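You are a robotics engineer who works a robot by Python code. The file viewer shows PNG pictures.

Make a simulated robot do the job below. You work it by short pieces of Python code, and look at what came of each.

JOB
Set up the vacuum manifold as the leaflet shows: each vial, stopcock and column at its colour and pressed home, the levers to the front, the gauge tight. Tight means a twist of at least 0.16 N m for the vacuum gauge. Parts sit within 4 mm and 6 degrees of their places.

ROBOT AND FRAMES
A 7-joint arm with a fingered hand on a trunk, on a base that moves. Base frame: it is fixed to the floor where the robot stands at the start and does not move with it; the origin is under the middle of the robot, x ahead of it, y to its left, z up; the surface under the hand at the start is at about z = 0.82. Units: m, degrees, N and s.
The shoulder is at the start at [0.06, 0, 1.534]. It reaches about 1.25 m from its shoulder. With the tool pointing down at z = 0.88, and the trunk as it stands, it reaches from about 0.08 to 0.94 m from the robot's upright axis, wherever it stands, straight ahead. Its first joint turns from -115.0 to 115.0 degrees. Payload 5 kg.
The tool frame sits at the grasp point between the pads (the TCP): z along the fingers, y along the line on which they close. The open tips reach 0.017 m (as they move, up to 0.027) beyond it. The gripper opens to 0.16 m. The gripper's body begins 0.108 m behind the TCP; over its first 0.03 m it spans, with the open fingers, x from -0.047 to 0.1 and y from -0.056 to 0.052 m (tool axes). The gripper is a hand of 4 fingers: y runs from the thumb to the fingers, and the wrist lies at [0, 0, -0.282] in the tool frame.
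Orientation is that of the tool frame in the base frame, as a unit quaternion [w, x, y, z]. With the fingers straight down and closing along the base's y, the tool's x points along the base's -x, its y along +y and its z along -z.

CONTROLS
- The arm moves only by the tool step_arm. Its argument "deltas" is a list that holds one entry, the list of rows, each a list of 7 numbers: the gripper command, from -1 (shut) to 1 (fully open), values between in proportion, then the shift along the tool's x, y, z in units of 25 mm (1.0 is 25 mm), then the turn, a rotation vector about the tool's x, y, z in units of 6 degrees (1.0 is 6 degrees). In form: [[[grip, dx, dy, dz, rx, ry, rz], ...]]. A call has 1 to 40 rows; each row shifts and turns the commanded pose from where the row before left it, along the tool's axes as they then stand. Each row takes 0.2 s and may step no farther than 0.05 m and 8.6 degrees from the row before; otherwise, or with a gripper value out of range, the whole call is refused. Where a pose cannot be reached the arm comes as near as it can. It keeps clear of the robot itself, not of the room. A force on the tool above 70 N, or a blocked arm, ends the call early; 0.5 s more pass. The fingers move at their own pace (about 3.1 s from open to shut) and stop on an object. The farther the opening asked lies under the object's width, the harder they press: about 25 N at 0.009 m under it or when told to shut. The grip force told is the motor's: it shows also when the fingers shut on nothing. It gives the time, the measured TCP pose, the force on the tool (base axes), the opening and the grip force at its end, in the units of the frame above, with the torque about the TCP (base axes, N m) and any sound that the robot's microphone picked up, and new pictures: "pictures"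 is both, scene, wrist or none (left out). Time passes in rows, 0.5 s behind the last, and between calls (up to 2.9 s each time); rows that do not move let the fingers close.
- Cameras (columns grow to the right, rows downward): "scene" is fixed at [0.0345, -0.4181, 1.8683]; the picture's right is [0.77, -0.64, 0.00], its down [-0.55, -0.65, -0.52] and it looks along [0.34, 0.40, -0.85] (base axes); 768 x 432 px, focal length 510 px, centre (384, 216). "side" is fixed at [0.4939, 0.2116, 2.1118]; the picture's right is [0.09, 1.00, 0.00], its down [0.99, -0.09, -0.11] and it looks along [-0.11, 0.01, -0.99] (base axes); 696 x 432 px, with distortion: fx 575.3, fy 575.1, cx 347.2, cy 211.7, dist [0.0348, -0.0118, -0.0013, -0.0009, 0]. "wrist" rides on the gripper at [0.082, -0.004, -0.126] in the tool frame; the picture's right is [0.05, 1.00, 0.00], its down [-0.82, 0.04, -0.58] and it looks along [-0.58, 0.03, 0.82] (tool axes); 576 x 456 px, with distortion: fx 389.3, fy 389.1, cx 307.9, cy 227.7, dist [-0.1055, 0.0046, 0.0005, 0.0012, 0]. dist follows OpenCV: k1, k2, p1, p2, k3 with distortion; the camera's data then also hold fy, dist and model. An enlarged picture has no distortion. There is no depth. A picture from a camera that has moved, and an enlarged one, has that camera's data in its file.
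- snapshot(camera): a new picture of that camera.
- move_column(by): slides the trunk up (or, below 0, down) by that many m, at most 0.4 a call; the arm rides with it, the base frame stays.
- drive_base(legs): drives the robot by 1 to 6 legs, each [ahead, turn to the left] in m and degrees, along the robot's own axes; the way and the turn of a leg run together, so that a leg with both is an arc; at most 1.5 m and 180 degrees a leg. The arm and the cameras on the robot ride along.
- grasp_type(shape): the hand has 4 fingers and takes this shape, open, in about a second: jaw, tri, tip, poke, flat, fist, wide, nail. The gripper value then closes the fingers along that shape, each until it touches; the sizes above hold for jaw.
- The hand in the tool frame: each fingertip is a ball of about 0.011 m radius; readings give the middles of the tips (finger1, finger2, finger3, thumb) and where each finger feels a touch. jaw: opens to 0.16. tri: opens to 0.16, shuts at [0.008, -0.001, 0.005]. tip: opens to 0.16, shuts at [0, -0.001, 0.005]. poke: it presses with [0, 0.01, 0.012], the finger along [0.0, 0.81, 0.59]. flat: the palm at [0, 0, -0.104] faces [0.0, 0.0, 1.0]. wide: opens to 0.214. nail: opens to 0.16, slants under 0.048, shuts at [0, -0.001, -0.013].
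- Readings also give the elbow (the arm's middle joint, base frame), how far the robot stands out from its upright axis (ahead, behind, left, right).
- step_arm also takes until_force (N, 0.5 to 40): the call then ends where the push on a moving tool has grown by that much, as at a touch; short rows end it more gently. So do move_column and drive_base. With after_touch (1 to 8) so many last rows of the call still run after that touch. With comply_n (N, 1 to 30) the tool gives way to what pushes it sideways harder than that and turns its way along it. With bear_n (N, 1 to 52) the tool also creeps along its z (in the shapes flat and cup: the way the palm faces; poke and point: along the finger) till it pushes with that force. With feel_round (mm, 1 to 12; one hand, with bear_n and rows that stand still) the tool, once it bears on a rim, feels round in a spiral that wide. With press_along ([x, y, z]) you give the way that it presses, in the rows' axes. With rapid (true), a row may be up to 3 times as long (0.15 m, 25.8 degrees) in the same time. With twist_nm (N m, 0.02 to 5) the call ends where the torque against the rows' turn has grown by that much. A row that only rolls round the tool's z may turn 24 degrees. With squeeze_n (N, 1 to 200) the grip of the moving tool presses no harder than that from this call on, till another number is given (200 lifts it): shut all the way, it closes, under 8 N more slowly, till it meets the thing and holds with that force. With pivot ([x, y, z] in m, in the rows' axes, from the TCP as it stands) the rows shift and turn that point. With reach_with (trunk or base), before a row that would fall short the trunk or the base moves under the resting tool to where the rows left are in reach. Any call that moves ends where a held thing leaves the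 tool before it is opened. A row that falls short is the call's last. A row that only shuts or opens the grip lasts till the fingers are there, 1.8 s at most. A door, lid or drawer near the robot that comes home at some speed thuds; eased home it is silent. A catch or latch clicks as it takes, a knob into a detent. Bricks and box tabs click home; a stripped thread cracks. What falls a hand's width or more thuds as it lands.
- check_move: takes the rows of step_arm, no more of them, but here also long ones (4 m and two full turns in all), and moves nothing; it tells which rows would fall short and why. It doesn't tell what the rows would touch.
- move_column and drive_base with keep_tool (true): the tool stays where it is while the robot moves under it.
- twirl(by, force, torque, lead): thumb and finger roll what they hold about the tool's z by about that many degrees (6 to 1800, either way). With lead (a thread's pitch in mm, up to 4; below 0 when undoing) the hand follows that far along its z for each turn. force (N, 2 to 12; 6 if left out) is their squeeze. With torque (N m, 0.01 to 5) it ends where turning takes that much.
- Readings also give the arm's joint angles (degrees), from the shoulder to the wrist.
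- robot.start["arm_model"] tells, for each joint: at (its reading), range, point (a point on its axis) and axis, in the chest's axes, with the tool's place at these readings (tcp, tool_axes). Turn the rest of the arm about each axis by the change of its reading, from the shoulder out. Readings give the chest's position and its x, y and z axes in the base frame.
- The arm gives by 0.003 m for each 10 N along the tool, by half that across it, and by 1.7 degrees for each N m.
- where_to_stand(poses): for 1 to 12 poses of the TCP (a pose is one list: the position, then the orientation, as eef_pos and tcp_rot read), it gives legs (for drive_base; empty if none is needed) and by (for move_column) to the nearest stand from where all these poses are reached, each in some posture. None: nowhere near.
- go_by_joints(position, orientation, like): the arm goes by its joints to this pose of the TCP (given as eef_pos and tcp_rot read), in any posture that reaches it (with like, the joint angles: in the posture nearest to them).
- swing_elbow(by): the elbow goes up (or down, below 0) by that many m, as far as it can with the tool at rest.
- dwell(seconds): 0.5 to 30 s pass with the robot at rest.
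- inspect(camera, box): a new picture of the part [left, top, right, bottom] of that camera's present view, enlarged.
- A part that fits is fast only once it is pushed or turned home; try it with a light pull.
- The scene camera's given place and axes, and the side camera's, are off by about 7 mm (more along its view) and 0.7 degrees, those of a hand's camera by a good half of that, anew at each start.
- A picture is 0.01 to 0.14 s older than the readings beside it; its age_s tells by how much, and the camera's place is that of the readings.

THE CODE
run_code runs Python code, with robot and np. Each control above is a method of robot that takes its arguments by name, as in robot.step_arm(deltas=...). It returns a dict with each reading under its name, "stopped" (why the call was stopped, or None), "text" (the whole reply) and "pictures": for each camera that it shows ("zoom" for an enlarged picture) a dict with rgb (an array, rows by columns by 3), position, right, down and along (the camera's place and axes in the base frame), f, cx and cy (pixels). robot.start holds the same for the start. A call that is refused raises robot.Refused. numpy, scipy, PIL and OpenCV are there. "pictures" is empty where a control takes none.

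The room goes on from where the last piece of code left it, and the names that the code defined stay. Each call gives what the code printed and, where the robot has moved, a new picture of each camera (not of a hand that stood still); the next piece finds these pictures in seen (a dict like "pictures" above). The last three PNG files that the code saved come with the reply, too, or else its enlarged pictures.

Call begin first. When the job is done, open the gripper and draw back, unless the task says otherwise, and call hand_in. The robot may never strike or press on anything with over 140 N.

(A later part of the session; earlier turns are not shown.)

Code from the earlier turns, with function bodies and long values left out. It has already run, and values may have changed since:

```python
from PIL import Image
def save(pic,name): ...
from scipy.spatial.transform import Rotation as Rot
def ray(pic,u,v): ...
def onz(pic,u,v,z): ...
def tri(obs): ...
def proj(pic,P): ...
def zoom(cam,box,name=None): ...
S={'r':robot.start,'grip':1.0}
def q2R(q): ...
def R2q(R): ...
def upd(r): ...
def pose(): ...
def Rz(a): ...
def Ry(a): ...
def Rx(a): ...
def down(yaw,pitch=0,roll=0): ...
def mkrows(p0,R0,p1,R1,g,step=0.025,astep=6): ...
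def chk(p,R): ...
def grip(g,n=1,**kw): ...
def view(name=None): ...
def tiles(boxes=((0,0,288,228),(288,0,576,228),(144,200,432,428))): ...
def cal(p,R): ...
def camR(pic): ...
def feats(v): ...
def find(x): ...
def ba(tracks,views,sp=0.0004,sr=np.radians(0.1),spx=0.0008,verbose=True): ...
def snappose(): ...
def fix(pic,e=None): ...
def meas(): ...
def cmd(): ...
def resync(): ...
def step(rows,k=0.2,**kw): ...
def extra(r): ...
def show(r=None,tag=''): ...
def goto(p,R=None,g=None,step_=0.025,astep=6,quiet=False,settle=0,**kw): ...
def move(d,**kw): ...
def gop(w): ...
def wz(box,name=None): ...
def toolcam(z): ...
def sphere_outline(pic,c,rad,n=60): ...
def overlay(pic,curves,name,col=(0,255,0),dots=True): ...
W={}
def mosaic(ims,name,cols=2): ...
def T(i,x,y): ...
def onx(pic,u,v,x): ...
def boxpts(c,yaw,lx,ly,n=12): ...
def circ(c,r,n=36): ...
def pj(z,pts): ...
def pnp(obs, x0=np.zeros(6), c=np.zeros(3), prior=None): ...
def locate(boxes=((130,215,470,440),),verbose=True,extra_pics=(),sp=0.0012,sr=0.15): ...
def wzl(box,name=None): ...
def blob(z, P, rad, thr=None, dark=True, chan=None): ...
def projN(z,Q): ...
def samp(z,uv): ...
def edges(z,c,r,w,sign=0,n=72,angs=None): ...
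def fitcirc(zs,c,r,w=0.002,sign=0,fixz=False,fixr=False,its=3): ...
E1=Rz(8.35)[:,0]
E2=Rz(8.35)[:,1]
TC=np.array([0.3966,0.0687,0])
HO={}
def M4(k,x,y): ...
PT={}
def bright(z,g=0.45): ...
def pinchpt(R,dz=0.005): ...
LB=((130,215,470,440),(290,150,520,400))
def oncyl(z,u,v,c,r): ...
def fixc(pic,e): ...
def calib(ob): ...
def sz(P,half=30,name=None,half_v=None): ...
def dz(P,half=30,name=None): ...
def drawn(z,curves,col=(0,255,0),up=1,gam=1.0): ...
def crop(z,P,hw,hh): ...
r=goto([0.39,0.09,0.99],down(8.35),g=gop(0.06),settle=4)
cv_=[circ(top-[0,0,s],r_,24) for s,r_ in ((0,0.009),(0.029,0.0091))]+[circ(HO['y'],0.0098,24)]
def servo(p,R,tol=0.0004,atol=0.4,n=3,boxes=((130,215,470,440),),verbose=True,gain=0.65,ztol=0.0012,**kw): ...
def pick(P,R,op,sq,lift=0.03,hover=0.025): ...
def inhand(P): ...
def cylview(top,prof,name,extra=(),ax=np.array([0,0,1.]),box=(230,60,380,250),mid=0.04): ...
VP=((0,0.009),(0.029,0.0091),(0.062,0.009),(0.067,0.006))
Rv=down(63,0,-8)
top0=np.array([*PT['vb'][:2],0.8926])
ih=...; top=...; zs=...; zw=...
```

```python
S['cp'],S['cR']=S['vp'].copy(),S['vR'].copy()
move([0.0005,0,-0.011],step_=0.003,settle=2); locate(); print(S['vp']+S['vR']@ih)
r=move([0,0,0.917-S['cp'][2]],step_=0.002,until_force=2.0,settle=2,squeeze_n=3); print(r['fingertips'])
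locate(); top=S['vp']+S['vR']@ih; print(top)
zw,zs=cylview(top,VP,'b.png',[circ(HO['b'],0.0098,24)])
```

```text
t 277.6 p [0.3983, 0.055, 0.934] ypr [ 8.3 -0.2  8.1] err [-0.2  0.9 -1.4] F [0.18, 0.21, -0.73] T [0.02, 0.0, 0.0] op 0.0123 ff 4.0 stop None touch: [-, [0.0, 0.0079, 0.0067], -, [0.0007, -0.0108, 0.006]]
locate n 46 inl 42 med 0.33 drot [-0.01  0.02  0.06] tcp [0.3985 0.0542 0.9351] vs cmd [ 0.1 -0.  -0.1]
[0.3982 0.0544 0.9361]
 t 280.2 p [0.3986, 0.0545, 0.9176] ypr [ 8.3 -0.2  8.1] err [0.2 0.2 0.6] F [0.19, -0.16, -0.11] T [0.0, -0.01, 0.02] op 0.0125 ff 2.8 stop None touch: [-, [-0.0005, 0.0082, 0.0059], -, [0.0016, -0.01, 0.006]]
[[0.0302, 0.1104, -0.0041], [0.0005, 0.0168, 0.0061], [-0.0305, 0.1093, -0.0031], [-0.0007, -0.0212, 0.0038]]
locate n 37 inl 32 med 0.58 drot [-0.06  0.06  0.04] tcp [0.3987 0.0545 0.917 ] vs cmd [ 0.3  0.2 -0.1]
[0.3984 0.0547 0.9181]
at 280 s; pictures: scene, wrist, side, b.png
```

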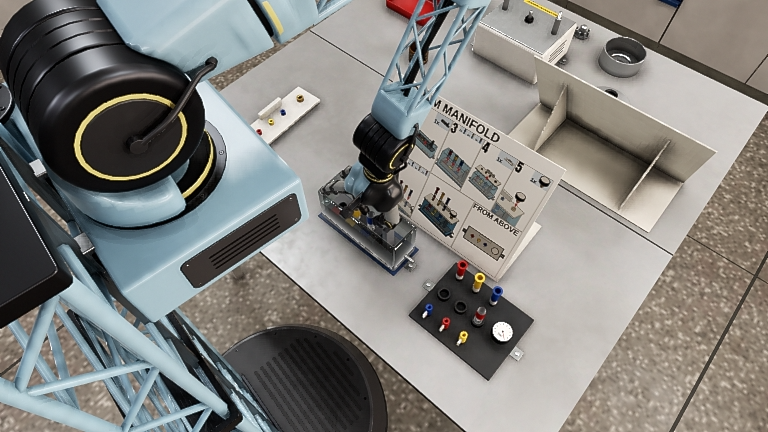

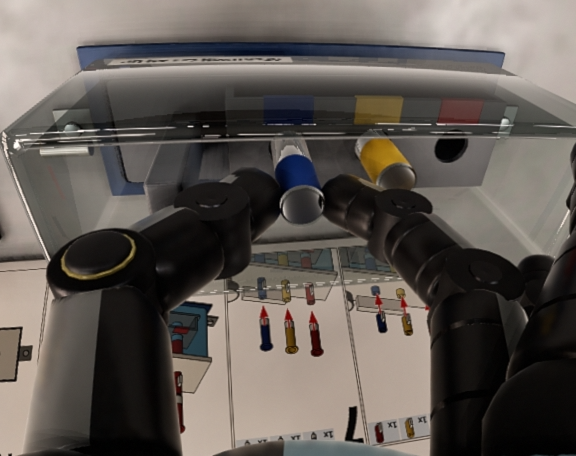

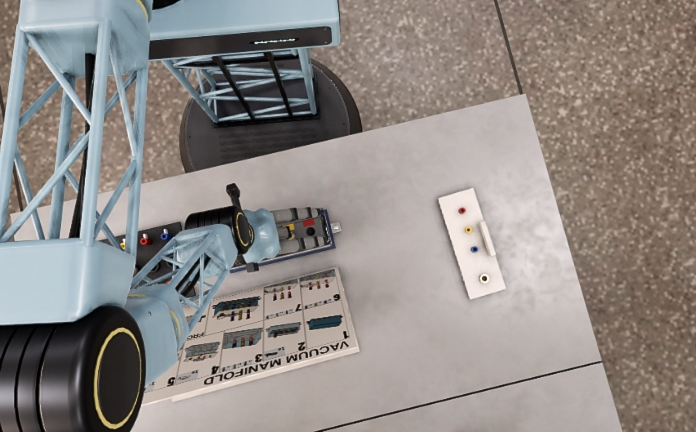

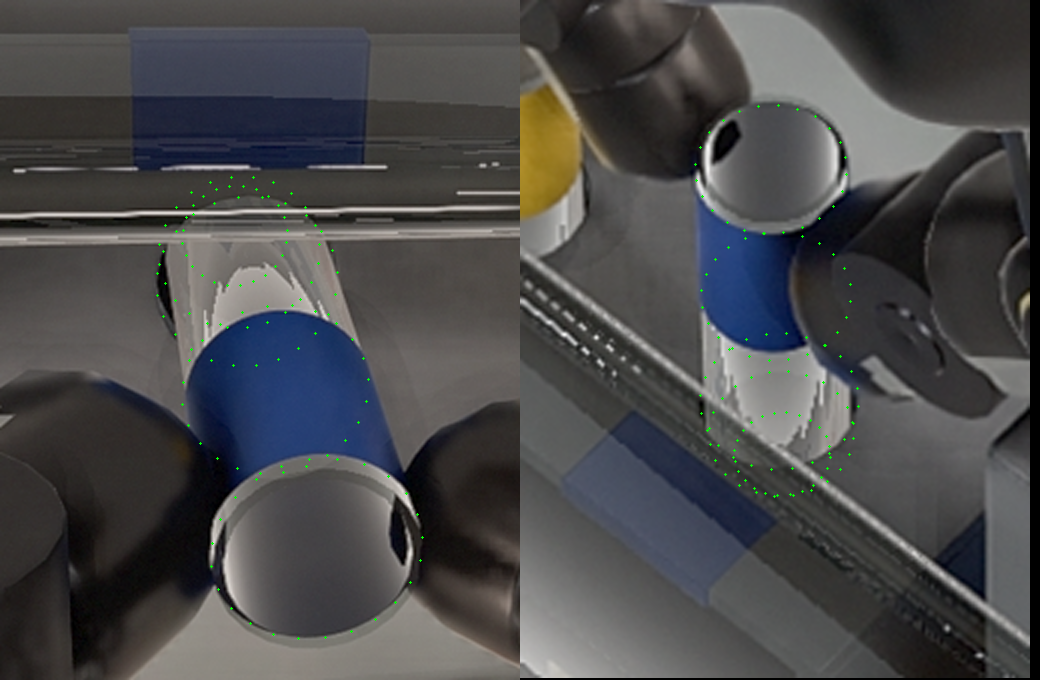

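```python
grip(-1,4,squeeze_n=1.5)
r=move([0,0,-0.003],step_=0.001,until_force=2.0,settle=1)
r=grip(gop(0.021),4); show(r)
r=move([0,0,0.035],step_=0.006,until_force=4)
r=goto([0.39,0.09,0.99],down(8.35),g=gop(0.06),settle=4); locate()
top=np.array([*HO['b'][:2],0.9031])
zw,zs=cylview(top,VP[:2],'a.png',[circ(HO['b'],0.0098,24)],box=(170,40,340,200),mid=0.02)
```

```text
t 282.2 p [0.3974, 0.0549, 0.9132] ypr [ 8.3 -0.2  8. ] err [-1.1  0.6 -0.9] F [-0.6, 0.2, 0.2] T [-0.01, -0.02, -0.02] op 0.0124 ff 1.3 stop None touch: [-, [-0.0005, 0.0081, 0.0062], -, [0.0007, -0.0101, 0.0057]]
 t 284.0 p [0.3972, 0.0553, 0.9135] ypr [ 8.3 -0.2  7.9] err [-1.   0.9 -0.4] F [-0.35, 1.28, 1.27] T [-0.15, -0.01, -0.03] op 0.0209 ff 0.1 stop None touch: [-, -, -, [0.0003, -0.0482, -0.0121]]
 t 285.9 p [0.3987, 0.0549, 0.9492] ypr [ 8.3 -0.2  8.1] err [0.5 0.5 0.3] F [-0.1, -0.6, -1.2] T [0.0, 0.0, 0.01] op 0.0207 ff 0.1 stop None 
 t 287.5 p [0.3903, 0.0905, 0.989] ypr [ 8.4  0.  -0.2] err [ 0.3  0.5 -1. ] F [-0.1, -0.2, 0.24] T [0.01, -0.02, -0.03] op 0.0585 ff 0.0 stop None 
locate n 70 inl 67 med 0.29 drot [ 0.05  0.04 -0.01] tcp [0.3902 0.09   0.99  ] vs cmd [ 0.2 -0.1  0.2]
at 287 s; pictures: scene, wrist, side, a.png
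```

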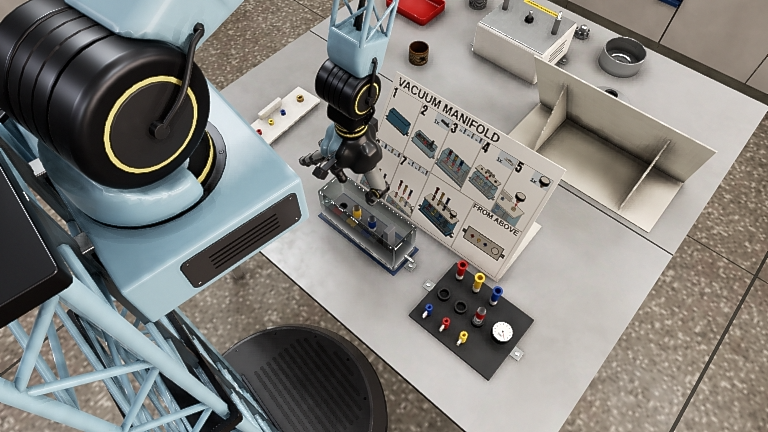

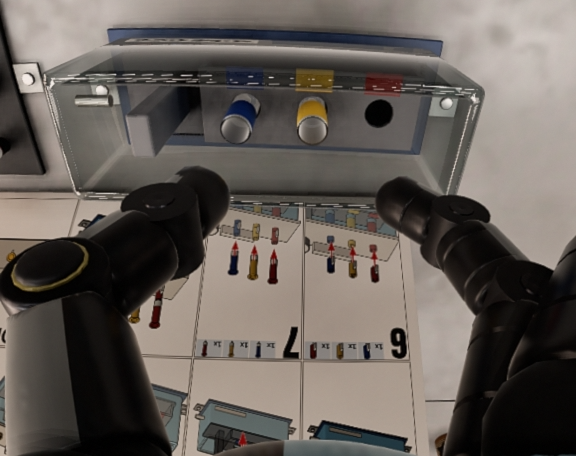

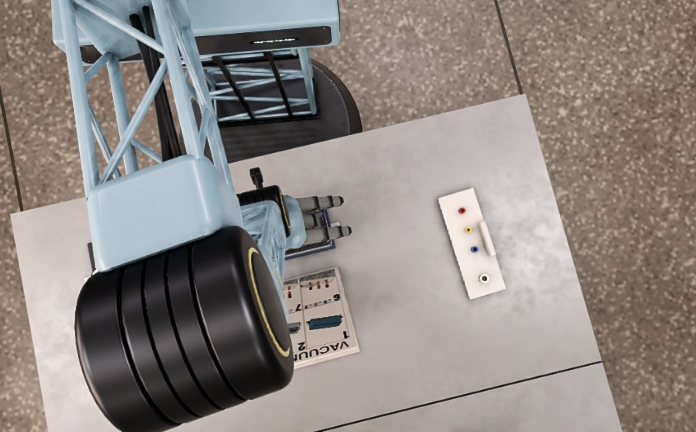

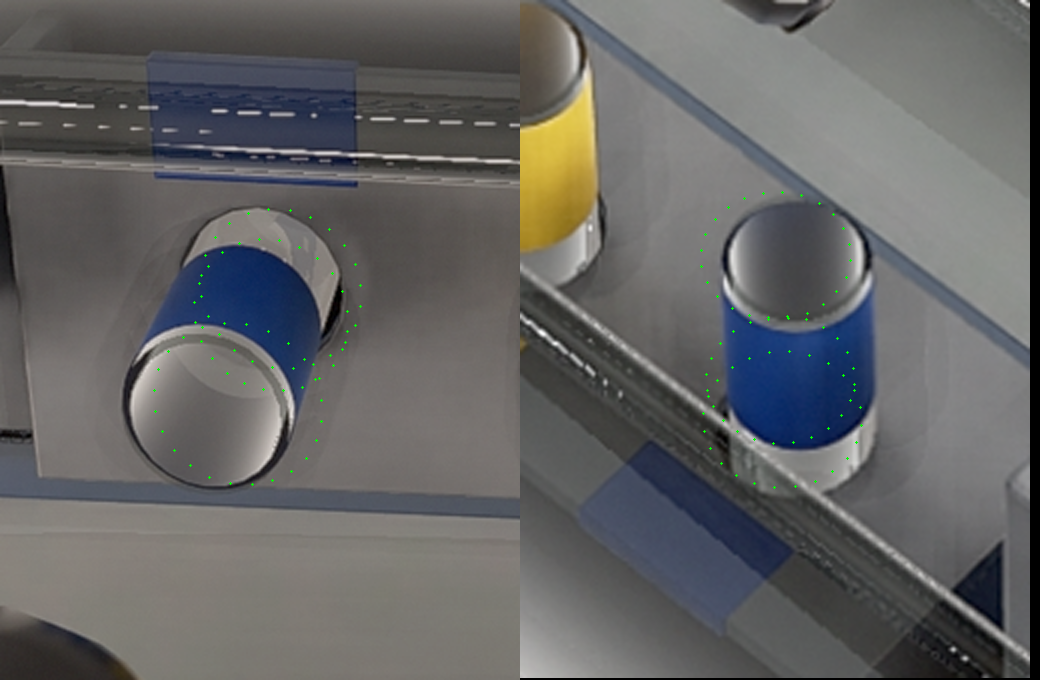

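```python
z=wzl([320,60,440,160]); c,r_,m,n=fitcirc([z],HO['r']+[0,-0.002,0],0.0098,w=0.002,sign=1,fixz=True); print(c,r_,m,n,(c-TC)@E1,(c-TC)@E2); HO['r2']=c
goto([0.41,-0.15,1.0],down(30),g=gop(0.028),quiet=True)
Rv=down(63,0,-11); top0=np.array([*PT['vr'][:2],0.8926])
if pick(top0-[0,0,0.0068],Rv,0.026,3.5):
    ih=inhand(top0); print(ih)
    move([0,0,1.005-S['cp'][2]],step_=0.015,quiet=True)
    Rp=down(24,0,-11); hr=np.array([*HO['r2'][:2],0])
    goto([0.40,-0.05,1.01],Rp,step_=0.02,quiet=True)
    goto(hr+[0,0,1.005],Rp,step_=0.02,quiet=True)
    goto(hr+[0,0,0.945],Rp,step_=0.008,settle=2); locate()
    top=S['vp']+S['vR']@ih; print(top,HO['r2'])
    zw,zs=cylview(top,VP,'b.png',[circ(HO['r2'],0.0098,24)])
```

```text
[0.3854 0.1414 0.8644] 0.009821641157584975 0.06695619479830592 69 -0.0004825645793214069 0.07351973087270523
  servo [-1.33 -0.43  0.22] [ 0.12 -0.27  0.09]
  servo [-0.36  0.85  0.15] [ 0.08 -0.21  0.09]
  servo [ 0.14  0.04 -0.86] [ 0.15 -0.3   0.12]
 t 296.4 p [0.4352, -0.255, 0.8899] ypr [63.  -0.2 10.6] err [-0.1 -0.2 -0.8] F [0.27, -0.45, -0.21] T [0.03, 0.01, -0.01] op 0.027 ff 0.1 stop None 
  servo [-0.48 -0.15  0.22] [0.03 0.49 0.07]
  servo [ 0.14 -0.33  0.04] [-0.3  -0.03  0.06]
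 t 299.3 p [0.4346, -0.2554, 0.89] ypr [63.  -0.2 11.3] err [-0.6 -0.9 -0.7] F [-0.01, 0.06, 0.21] T [0.02, 0.0, -0.02] op 0.0165 ff 3.9 stop None touch: [-, [0.0005, 0.0086, 0.004], -, [0.0009, -0.0096, 0.0058]]
[[0.0302, 0.1096, -0.0024], [0.0003, 0.0165, 0.0062], [-0.0298, 0.109, -0.003], [-0.0004, -0.021, 0.004]]
locate n 10 inl 7 med 0.44 drot [-0.04 -0.02  0.03] tcp [ 0.4351 -0.2548  0.8906] vs cmd [-0.  -0.2 -0.1]
 t 301.9 p [0.434, -0.2541, 0.9193] ypr [63.  -0.2 11.3] err [-1.2  0.4 -1.4] F [0.1, 0.49, -0.1] T [-0.05, -0.02, -0.03] op 0.0164 ff 3.5 stop None touch: [-, [0.0, 0.0088, 0.0041], -, [0.0013, -0.0099, 0.0057]]
locate n 36 inl 24 med 0.66 drot [ 0.1  -0.06 -0.11] tcp [ 0.4347 -0.2545  0.9208] vs cmd [-0.2 -0.1  0.4]
[-0.      0.0011 -0.0019]
 t 310.6 p [0.3836, 0.1419, 0.9445] ypr [24.2 -0.1 10.5] err [-1.8  0.5 -0.5] F [0.09, -0.42, 0.06] T [-0.03, 0.02, 0.0] op 0.0164 ff 3.6 stop None touch: [-, [-0.0004, 0.0088, 0.0042], -, [0.0009, -0.0102, 0.0067]]
locate n 11 inl 10 med 0.34 drot [-0.06  0.04 -0.02] tcp [0.3844 0.1416 0.944 ] vs cmd [-0.7  0.1 -0.9]
[0.3841 0.1423 0.9461] [0.3854 0.1414 0.8644]
at 311 s; pictures: scene, wrist, side, a.png, b.png
```

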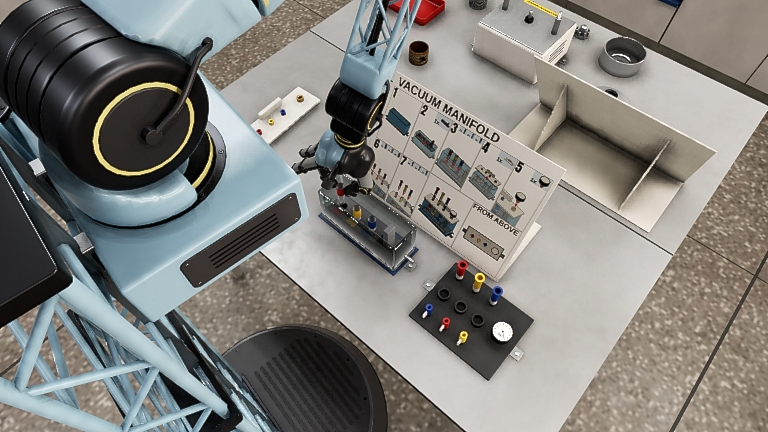

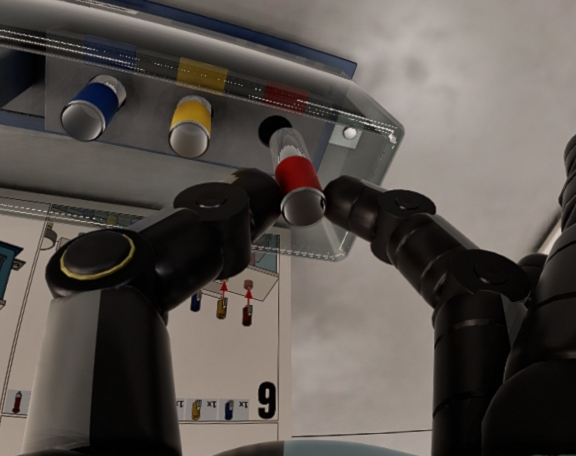

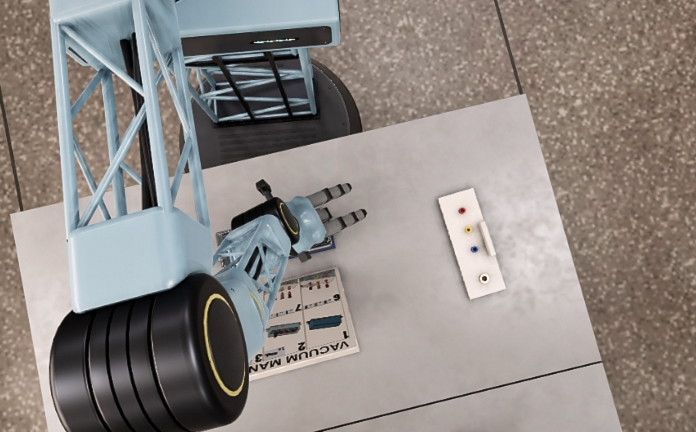

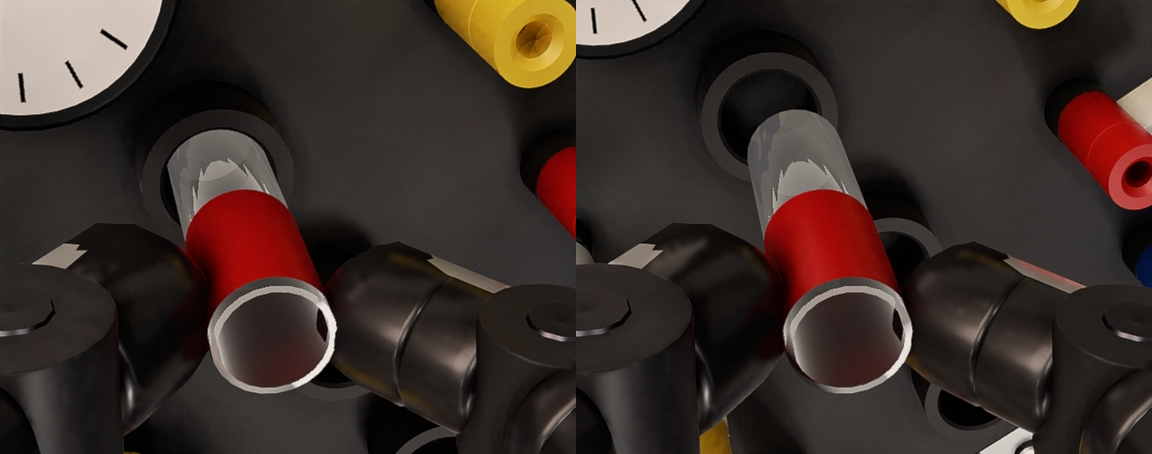

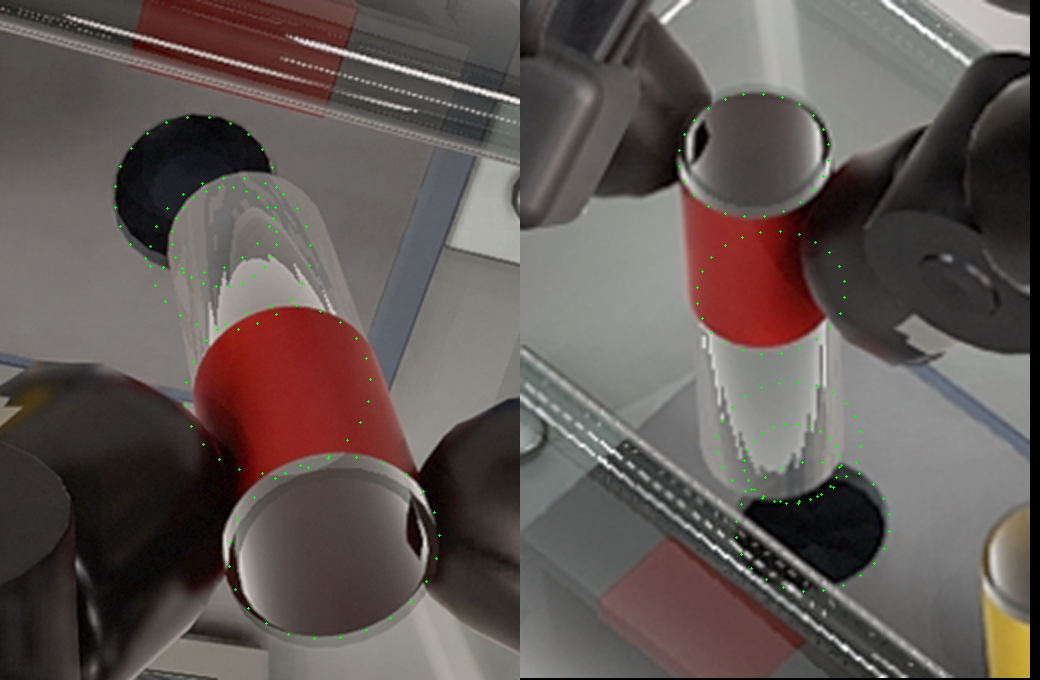

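```python
S['cp'],S['cR']=S['vp'].copy(),S['vR'].copy()
goto(S['cp']+[0.0013,-0.0009,-0.009],S['cR']@Rx(2),step_=0.003,settle=3); locate(boxes=((130,215,470,440),(150,250,330,430)))
top=S['vp']+S['vR']@ih; print(top,HO['r2'])
zw,zs=cylview(top,VP,'b.png',[circ(HO['r2'],0.0098,24)])
```

```text
t 312.1 p [0.3865, 0.1402, 0.9324] ypr [24.2  0.3  8.9] err [ 0.8 -0.5 -2.6] F [-0.17, 0.18, -0.41] T [-0.01, 0.01, 0.0] op 0.0164 ff 3.5 stop None touch: [-, [-0.0004, 0.0082, 0.0037], -, [0.0012, -0.0095, 0.0065]]
locate n 19 inl 18 med 0.46 drot [-0.01  0.02  0.03] tcp [0.3859 0.1404 0.9344] vs cmd [ 0.1 -0.2 -0.2]
[0.3856 0.1412 0.9364] [0.3854 0.1414 0.8644]
at 312 s; pictures: scene, wrist, side, b.png
```

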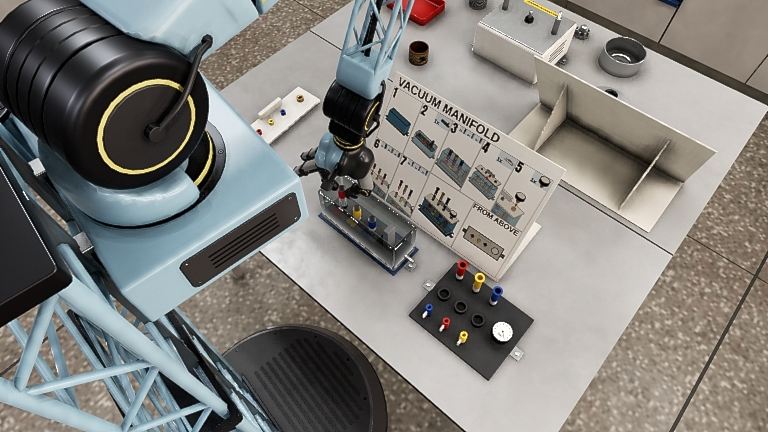

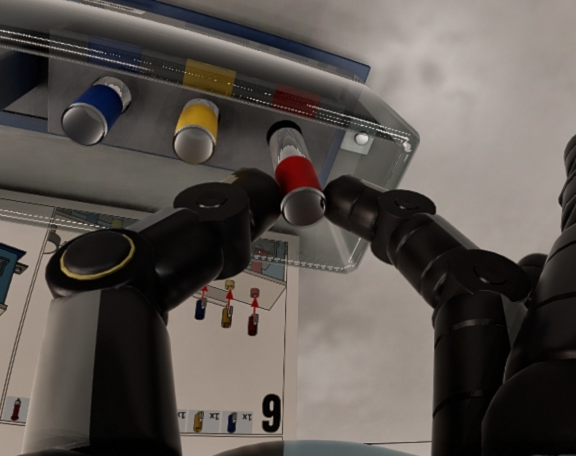

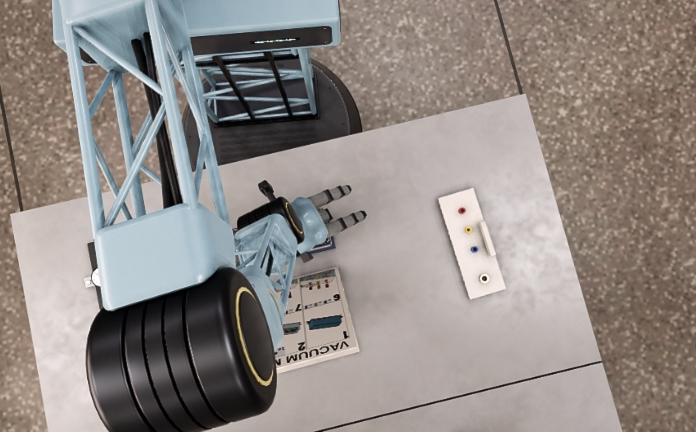

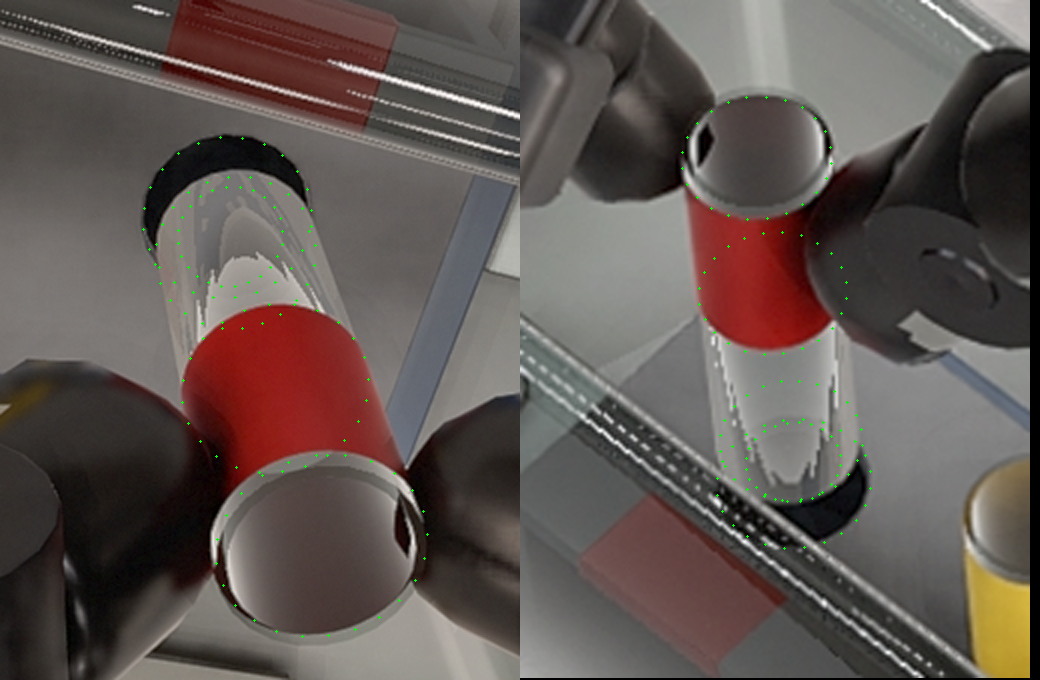

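```python
r=move([0,0,0.917-S['cp'][2]],step_=0.0015,until_force=1.8,settle=2,squeeze_n=3); print(r['fingertips'])
locate(boxes=((130,215,470,440),(150,250,330,430))); top=S['vp']+S['vR']@ih; print(top)
zw,zs=cylview(top,VP,'b.png',[circ(HO['r2'],0.0098,24)])
```

```text
t 314.5 p [0.3844, 0.1407, 0.9229] ypr [24.2  0.3  8.9] err [-1.4  0.1  5.9] F [-0.1, -0.6, 0.7] T [-0.03, 0.01, -0.02] op 0.0158 ff 3.1 stop stopped in row 9: the force on the tool changed by as much as was asked; the commanded pose now lies on the row's line, as far along as the tool got touch: [-, [-0.0012, 0.0162, 0.0048], -, [0.0013, -0.0097, 0.0055]] | stopped in row 9: the force on the tool changed by as much as was asked; the commanded pose now lies on the row's line, as far along as the tool got
[[0.0295, 0.1101, -0.0031], [0.0003, 0.0165, 0.0062], [-0.0301, 0.1158, -0.0078], [-0.0003, -0.0209, 0.004]]
locate n 34 inl 30 med 0.39 drot [ 0.04 -0.06 -0.06] tcp [0.3856 0.1401 0.9244] vs cmd [ 0.4 -0.9  0.8]
[0.3853 0.1408 0.9264]
at 314 s; pictures: scene, wrist, side, b.png
```

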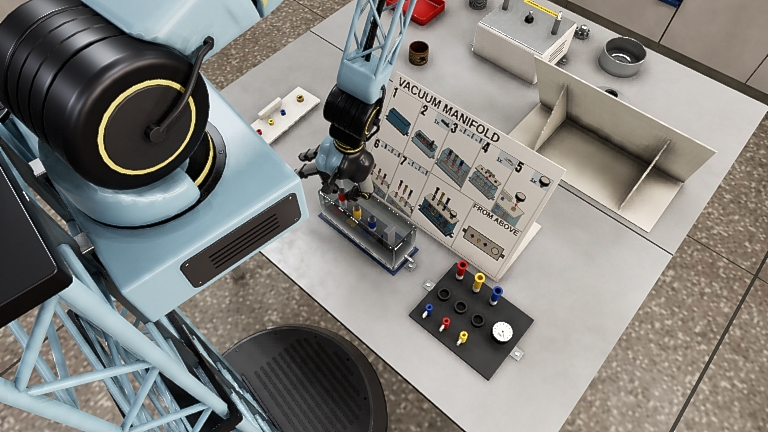

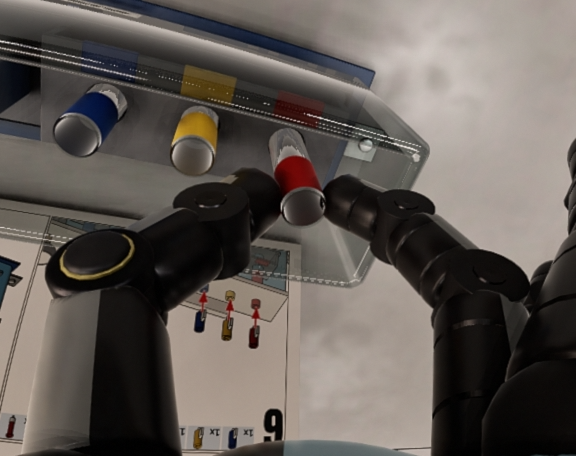

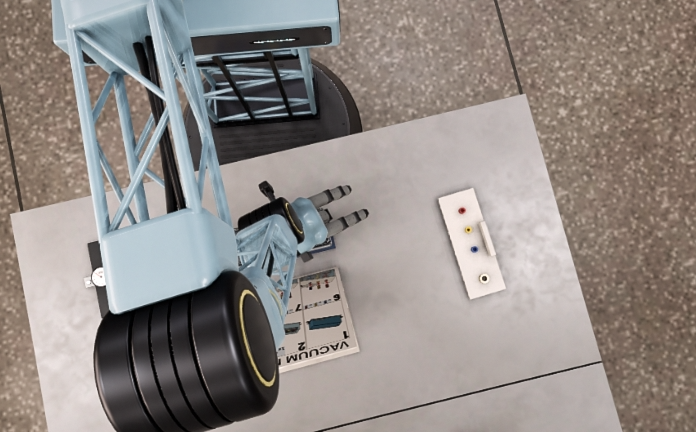

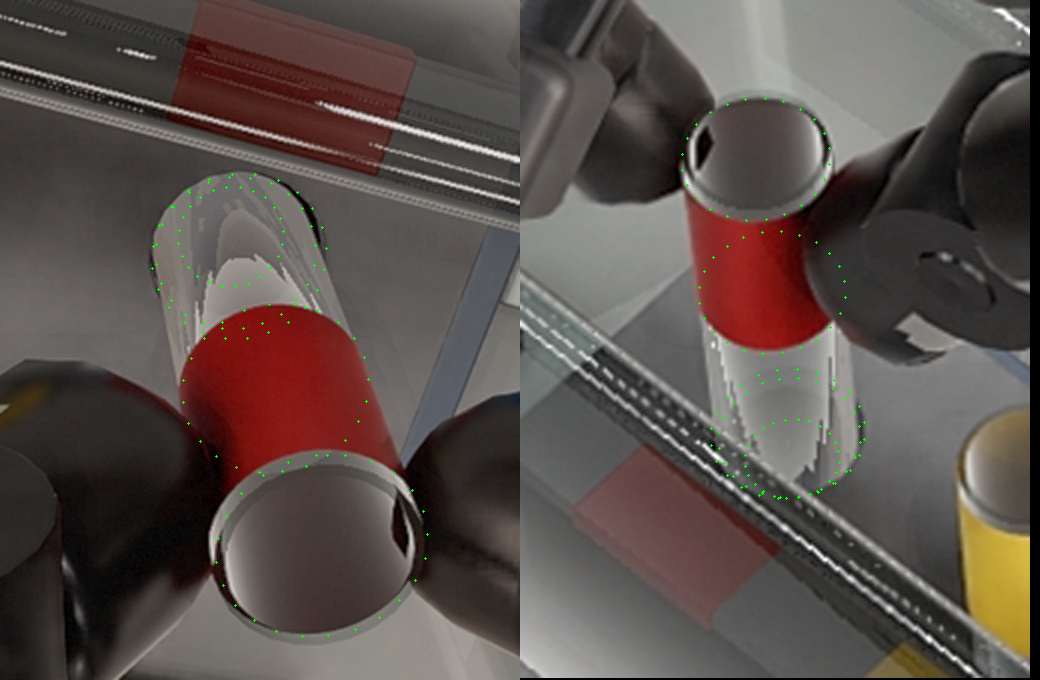

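```python
r=grip(-1,5,squeeze_n=1.5); show(r)
r=grip(-1,5,squeeze_n=1); show(r)
r=grip(gop(0.0195),4); show(r)
sz(HO['r2']+[0,0,0.03],35,'b.png')
r=move([0,0,0.03],step_=0.006,until_force=4)
r=goto([0.39,0.10,0.99],down(8.35),g=gop(0.08),settle=4); locate()
top=np.array([*HO['r2'][:2],0.9031])
zw,zs=cylview(top,VP[:2],'a.png',[circ(HO['r2'],0.0098,24)],box=(270,40,440,200),mid=0.02)
```

```text
t 315.5 p [0.3844, 0.1407, 0.9229] ypr [24.2  0.3  8.9] err [-0.7 -0.2 -0.7] F [0.19, -1.4, 0.73] T [0.04, -0.02, 0.01] op 0.0157 ff 1.1 stop None touch: [-, [-0.0009, 0.0201, 0.0047], -, [0.001, -0.0101, 0.0065]]
 t 316.8 p [0.3844, 0.1406, 0.9231] ypr [24.2  0.3  8.9] err [-0.7 -0.3 -0.5] F [0.27, -1.34, 0.23] T [0.09, 0.0, -0.01] op 0.0157 ff 1.1 stop None touch: [-, [-0.0016, 0.0253, 0.0051], -, [0.001, -0.0098, 0.006]]
 t 318.4 p [0.3845, 0.1403, 0.9232] ypr [24.2  0.3  8.9] err [-0.6 -0.6 -0.4] F [0.54, -1.57, 1.11] T [0.06, 0.01, 0.0] op 0.0177 ff 0.0 stop None touch: [-, [-0.0017, 0.0354, 0.0047], -, -]
 t 320.0 p [0.3845, 0.1413, 0.9538] ypr [24.2  0.3  8.9] err [-0.6  0.4  0.2] F [-0.2, 0.6, -0.3] T [0.0, -0.03, 0.03] op 0.0189 ff 0.1 stop None 
 t 321.7 p [0.3898, 0.099, 0.99] ypr [ 8.1 -0.2  0.2] err [-0.2 -1.   0. ] F [0.32, -0.45, -0.07] T [0.0, 0.0, 0.04] op 0.079 ff 0.1 stop None 
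locate n 82 inl 79 med 0.29 drot [-0.02  0.01 -0.02] tcp [0.3898 0.0995 0.9908] vs cmd [-0.1 -0.3  0.8]
at 322 s; pictures: scene, wrist, side, b.png, a.png
```

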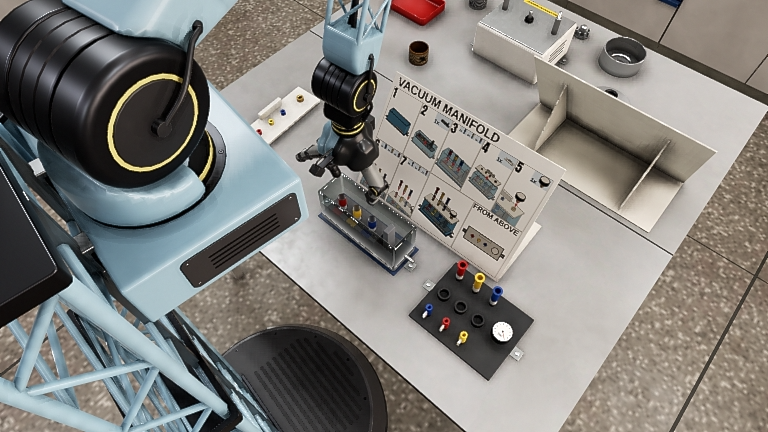

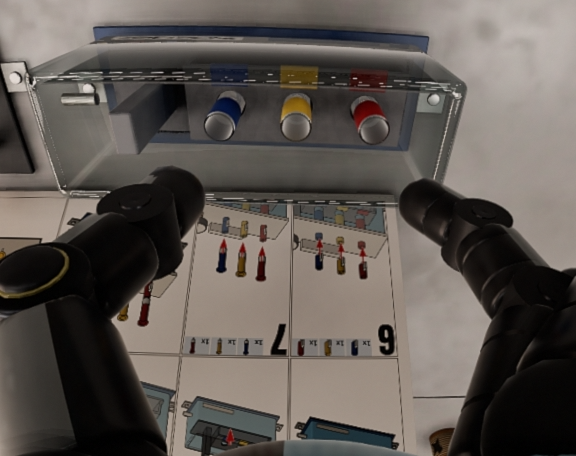

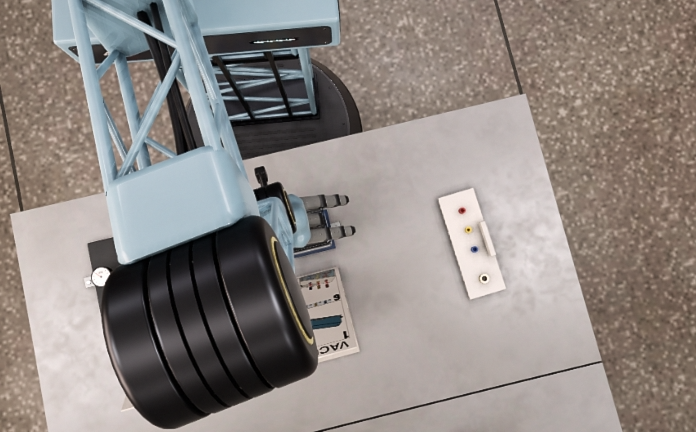

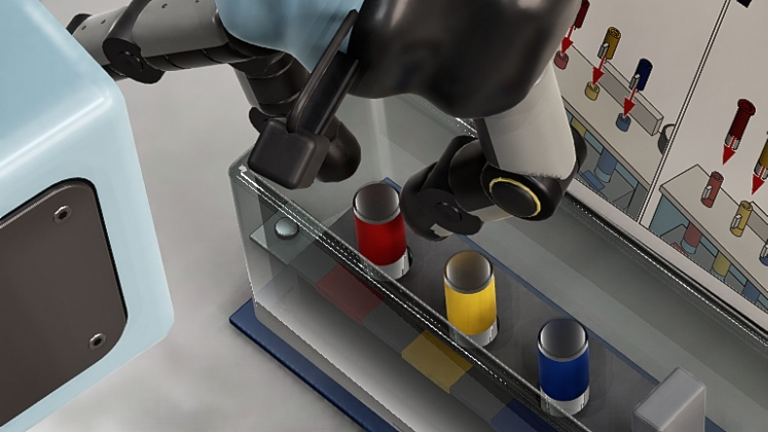

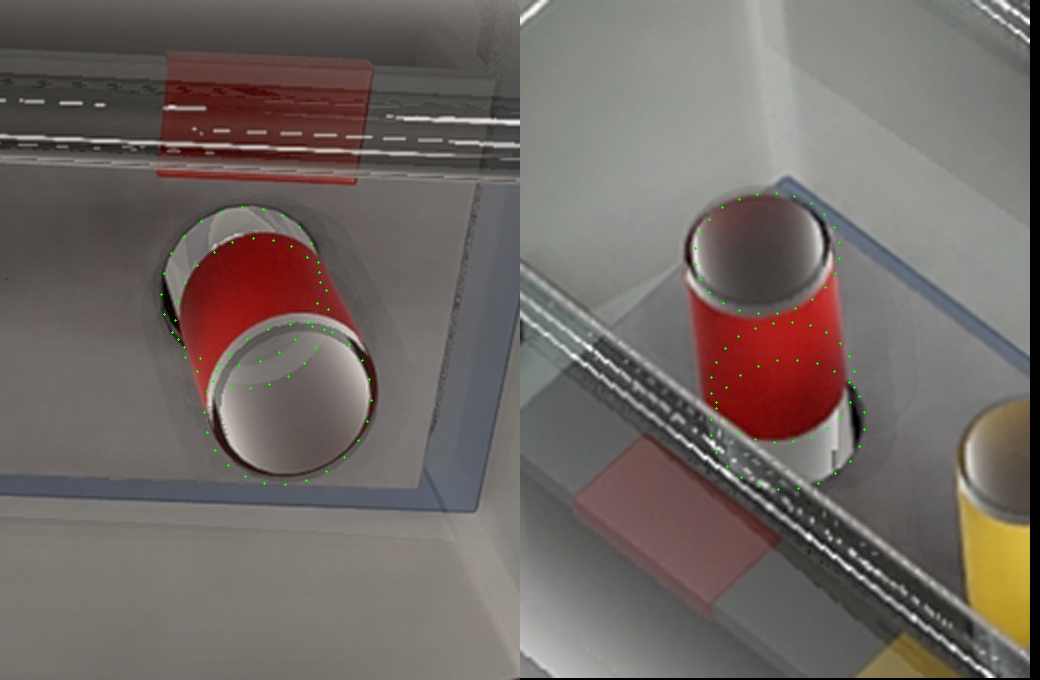

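```python
def vialtops():
    z=wzl([180,60,420,190]); out={}
    for k,b in (('b',-0.017),('y',0.0285),('r',0.0742)):
        g=TC+E1*(-0.0007)+E2*b+[0,0,0.9031]
        c,r_,m,n=fitcirc([z],g,0.0088,w=0.0012,fixz=True); out[k]=c
        print(k,c,round(r_,4),round(m,2),'tank frame',np.round([(c-TC)@E1*1000,(c-TC)@E2*1000],1))
    Image.fromarray(drawn(z,[circ(c,0.009) for c in out.values()],up=2,gam=0.7)).save('a.png')
    return out
VTP=vialtops()
Rq=down(8.35,0,-14); th=np.array([0,-0.0528,0.0041])
def press_thumb(P,F=10,h=0.009):
    t=np.array(P)+[0,0,h]-Rq@th
    goto(t+[0,0,0.04],Rq,g=gop(0.08),quiet=True)
    goto(t+[0,0,0.008],Rq,step_=0.008,settle=2,quiet=True)
    servo(t+[0,0,0.008],Rq,n=1,boxes=LB,tol=0.0006,verbose=False)
    r=move([0,0,-0.012],step_=0.001,until_force=2,settle=1); locate(boxes=LB); z0=(S['vp']+S['vR']@th)[2]
    r=move([0,0,-0.008],step_=0.0007,until_force=F,settle=1)
    r=upd(robot.dwell(seconds=0.6)); show(r); locate(boxes=LB); print('thumb z',z0,(S['vp']+S['vR']@th),r['fingertips'][3])
    move([0,0,0.035],step_=0.006,quiet=True)
press_thumb(VTP['y'])
```

```text
b [0.3989 0.0518 0.9031] 0.009 0.09 tank frame [ -0.2 -17.1]
y [0.3913 0.0959 0.9031] 0.0085 0.12 tank frame [-1.3 27.7]
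r [0.3846 0.1417 0.9031] 0.0085 0.11 tank frame [-1.3 74. ]
 t 326.6 p [0.3841, 0.1466, 0.935] ypr [ 8.3  0.  14.1] err [0.6 1.1 9.5] F [0.1, -0.2, 1.7] T [-0.06, -0.01, 0.0] op 0.079 ff 0.0 stop stopped in row 5: the force on the tool changed by as much as was asked; the commanded pose now lies on the row's line, as far along as the tool got touch: [-, -, -, [-0.0011, -0.0589, 0.0173]] | stopped in row 5: the force on the tool changed by as much as was asked; the commanded pose now lies on the row's line, as far along as the tool got
locate n 53 inl 48 med 0.43 drot [ 0.03  0.04 -0.02] tcp [0.3837 0.146  0.9348] vs cmd [-0.4 -0.1 -0.2]
 t 328.8 p [0.3837, 0.1447, 0.9334] ypr [ 8.4 -0.3 13.3] err [-0.4 -1.3  6.4] F [1.1, 0.5, 3.1] T [-0.12, -0.05, 0.02] op 0.0817 ff 0.0 stop stopped in row 8: the force on the tool changed by as much as was asked; the commanded pose now lies on the row's line, as far along as the tool got touch: [-, -, -, [-0.0017, -0.0621, 0.0183]] | stopped in row 8: the force on the tool changed by as much as was asked; the commanded pose now lies on the row's line, as far along as the tool got
 t 329.5 p [0.3836, 0.145, 0.9332] ypr [ 8.5 -0.2 13.7] err [-0.4 -1.3  6.4] F [0.34, -0.19, 3.67] T [-0.25, -0.05, 0.0] op 0.0795 ff 0.1 stop None touch: [-, -, -, [0.001, -0.0597, 0.0168]]
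locate n 51 inl 43 med 0.41 drot [ 0.07  0.05 -0.02] tcp [0.3833 0.1445 0.9344] vs cmd [-0.7  0.2 -0.3]
thumb z 0.9180000577984 [0.3909 0.0947 0.9179] [0.0004, -0.0525, 0.0038]
at 331 s; pictures: scene, wrist, side, a.png
```

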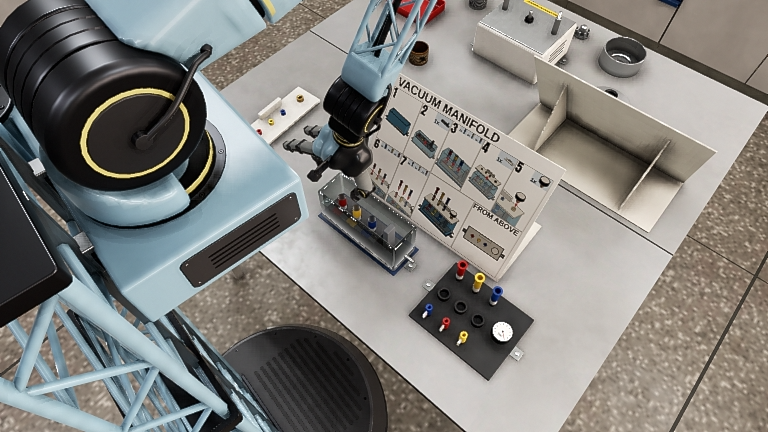

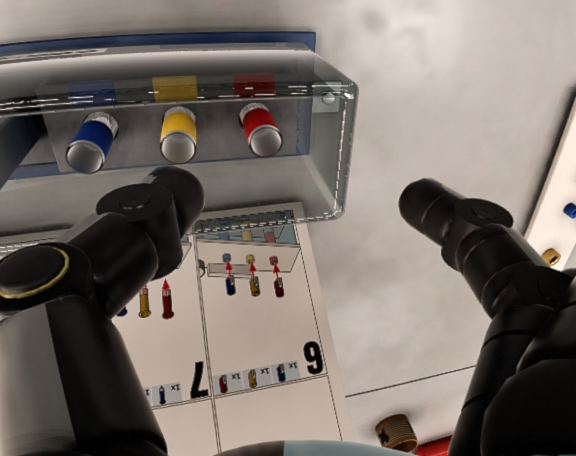

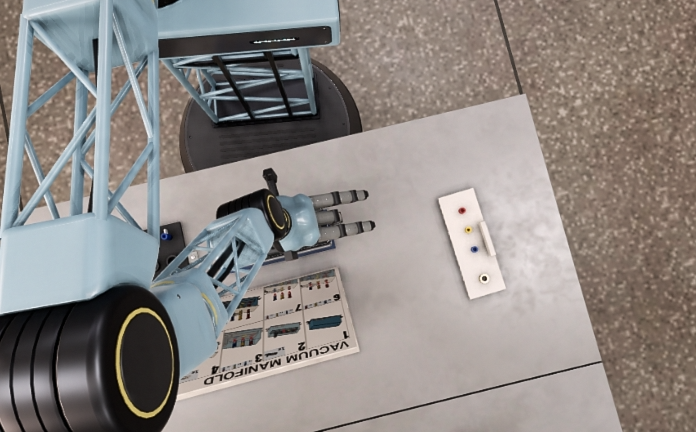

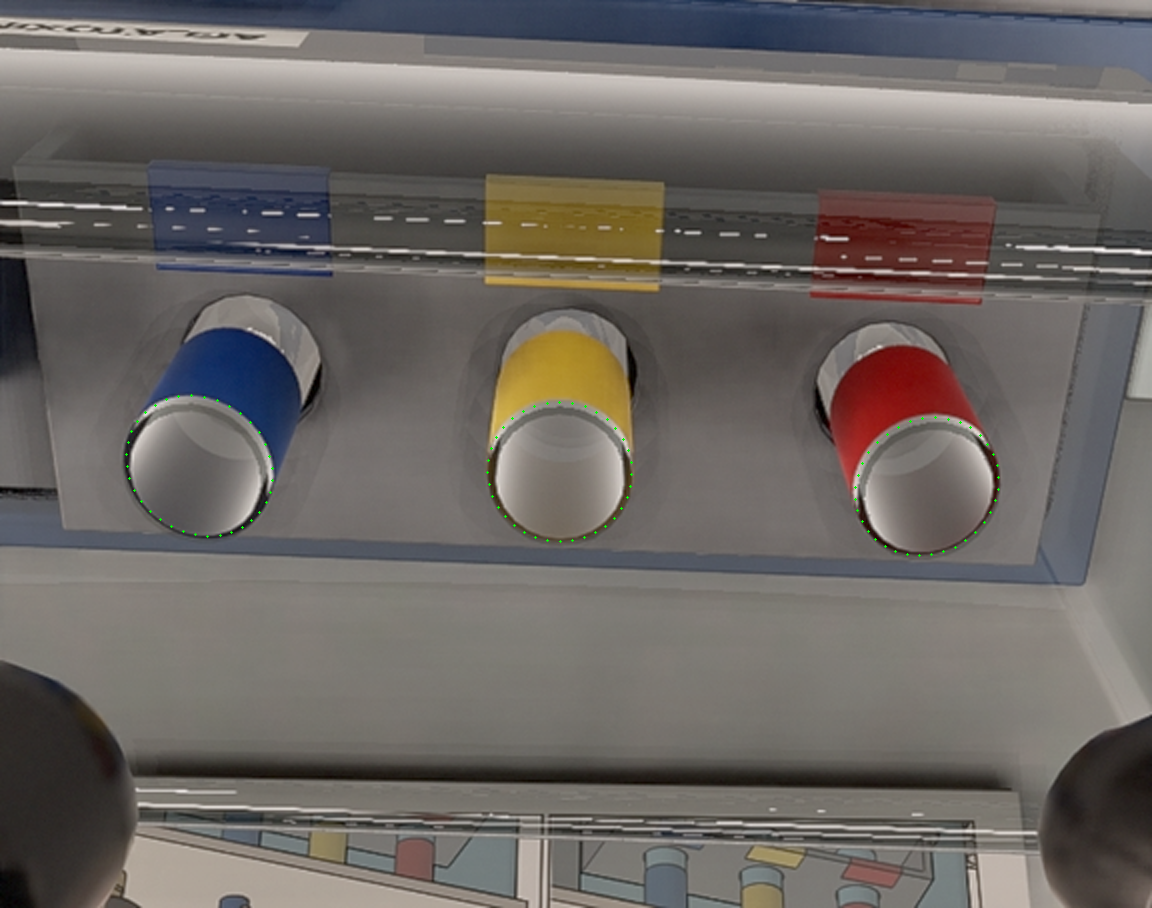

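```python
press_thumb(VTP['r']+E2*0.002,h=0.014)
press_thumb(VTP['b']+E2*0.002,h=0.014)
r=goto([0.39,0.10,0.99],down(8.35),g=gop(0.08),settle=4); locate()
VTP=vialtops()
```

```text
t 336.3 p [0.376, 0.194, 0.934] ypr [ 8.4 -0.2 14.1] err [-1.   0.9  4. ] F [0.0, 1.0, 1.1] T [-0.02, 0.01, 0.01] op 0.0791 ff 0.0 stop stopped in row 9: the force on the tool changed by as much as was asked; the commanded pose now lies on the row's line, as far along as the tool got touch: [-, -, -, [0.0045, -0.0588, 0.0182]] | stopped in row 9: the force on the tool changed by as much as was asked; the commanded pose now lies on the row's line, as far along as the tool got
locate n 21 inl 20 med 0.44 drot [ 0.01  0.   -0.04] tcp [0.3755 0.1938 0.9352] vs cmd [-0.3  0.   0.7]
 t 338.5 p [0.3769, 0.1928, 0.9342] ypr [ 8.3 -0.2 13.6] err [ 1.1 -1.   7.7] F [-0.1, -1.0, 5.5] T [-0.28, -0.06, 0.03] op 0.0809 ff 0.1 stop stopped in row 8: the force on the tool changed by as much as was asked; the commanded pose now lies on the row's line, as far along as the tool got touch: [-, -, -, [0.0012, -0.0611, 0.0186]] | stopped in row 8: the force on the tool changed by as much as was asked; the commanded pose now lies on the row's line, as far along as the tool got
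 t 339.3 p [0.3774, 0.1936, 0.9341] ypr [ 8.3 -0.2 13.9] err [ 1.1 -1.   7.7] F [0.29, -0.32, 4.31] T [-0.29, -0.02, 0.06] op 0.08 ff 0.1 stop None touch: [-, -, -, [0.0001, -0.0605, 0.0174]]
locate n 18 inl 16 med 0.42 drot [ 0.01  0.05 -0.01] tcp [0.3761 0.1929 0.9351] vs cmd [-0.7 -0.5  0.7]
thumb z 0.9184651187773968 [0.3835 0.1432 0.9184] [-0.0006, -0.0533, 0.0044]
 t 346.3 p [0.3921, 0.1028, 0.9348] ypr [ 8.3 -0.2 14.3] err [ 0.8 -1.   5.3] F [0.1, -0.3, 0.4] T [0.05, 0.0, -0.01] op 0.0796 ff 0.1 stop stopped in row 8: the force on the tool changed by as much as was asked; the commanded pose now lies on the row's line, as far along as the tool got stopped in row 8: the force on the tool changed by as much as was asked; the commanded pose now lies on the row's line, as far along as the tool got
locate n 81 inl 70 med 0.43 drot [-0.05  0.04 -0.04] tcp [0.3916 0.1033 0.9355] vs cmd [-0.5  0.2  1.2]
 t 348.5 p [0.3917, 0.1019, 0.9353] ypr [ 8.4  0.  13.9] err [-0.4 -1.3  9. ] F [-0.3, -0.2, 1.4] T [-0.1, -0.01, 0.03] op 0.0795 ff 0.1 stop stopped in row 8: the force on the tool changed by as much as was asked; the commanded pose now lies on the row's line, as far along as the tool got touch: [-, -, -, [-0.0016, -0.0598, 0.0177]] | stopped in row 8: the force on the tool changed by as much as was asked; the commanded pose now lies on the row's line, as far along as the tool got
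 t 349.1 p [0.3918, 0.1038, 0.9347] ypr [ 8.3 -0.1 14.3] err [-0.4 -1.3  9. ] F [0.28, -0.36, 1.83] T [-0.26, -0.07, 0.02] op 0.0796 ff 0.2 stop None touch: [-, -, -, [-0.0004, -0.06, 0.017]]
locate n 74 inl 63 med 0.42 drot [ 0.01  0.03 -0.01] tcp [0.3913 0.1036 0.9353] vs cmd [-0.1  2.   0.7]
thumb z 0.9185561946327874 [0.3986 0.054  0.9184] [0.0001, -0.0528, 0.0038]
 t 352.4 p [0.3914, 0.1008, 0.9891] ypr [8.3 0.1 0.5] err [ 1.4  0.8 -0.9] F [-0.04, -0.22, 0.19] T [0.0, 0.02, -0.01] op 0.0797 ff 0.0 stop None 
locate n 81 inl 77 med 0.3 drot [ 0.02 -0.02 -0.17] tcp [0.3897 0.1017 0.9901] vs cmd [-0.6  1.5  0.3]
b [0.3984 0.0524 0.9031] 0.009 0.12 tank frame [ -0.6 -16.4]
y [0.391  0.0972 0.9031] 0.0085 0.09 tank frame [-1.4 29. ]
r [0.3839 0.142  0.9031] 0.009 0.09 tank frame [-1.9 74.3]
at 352 s; pictures: scene, wrist, side, a.png
```

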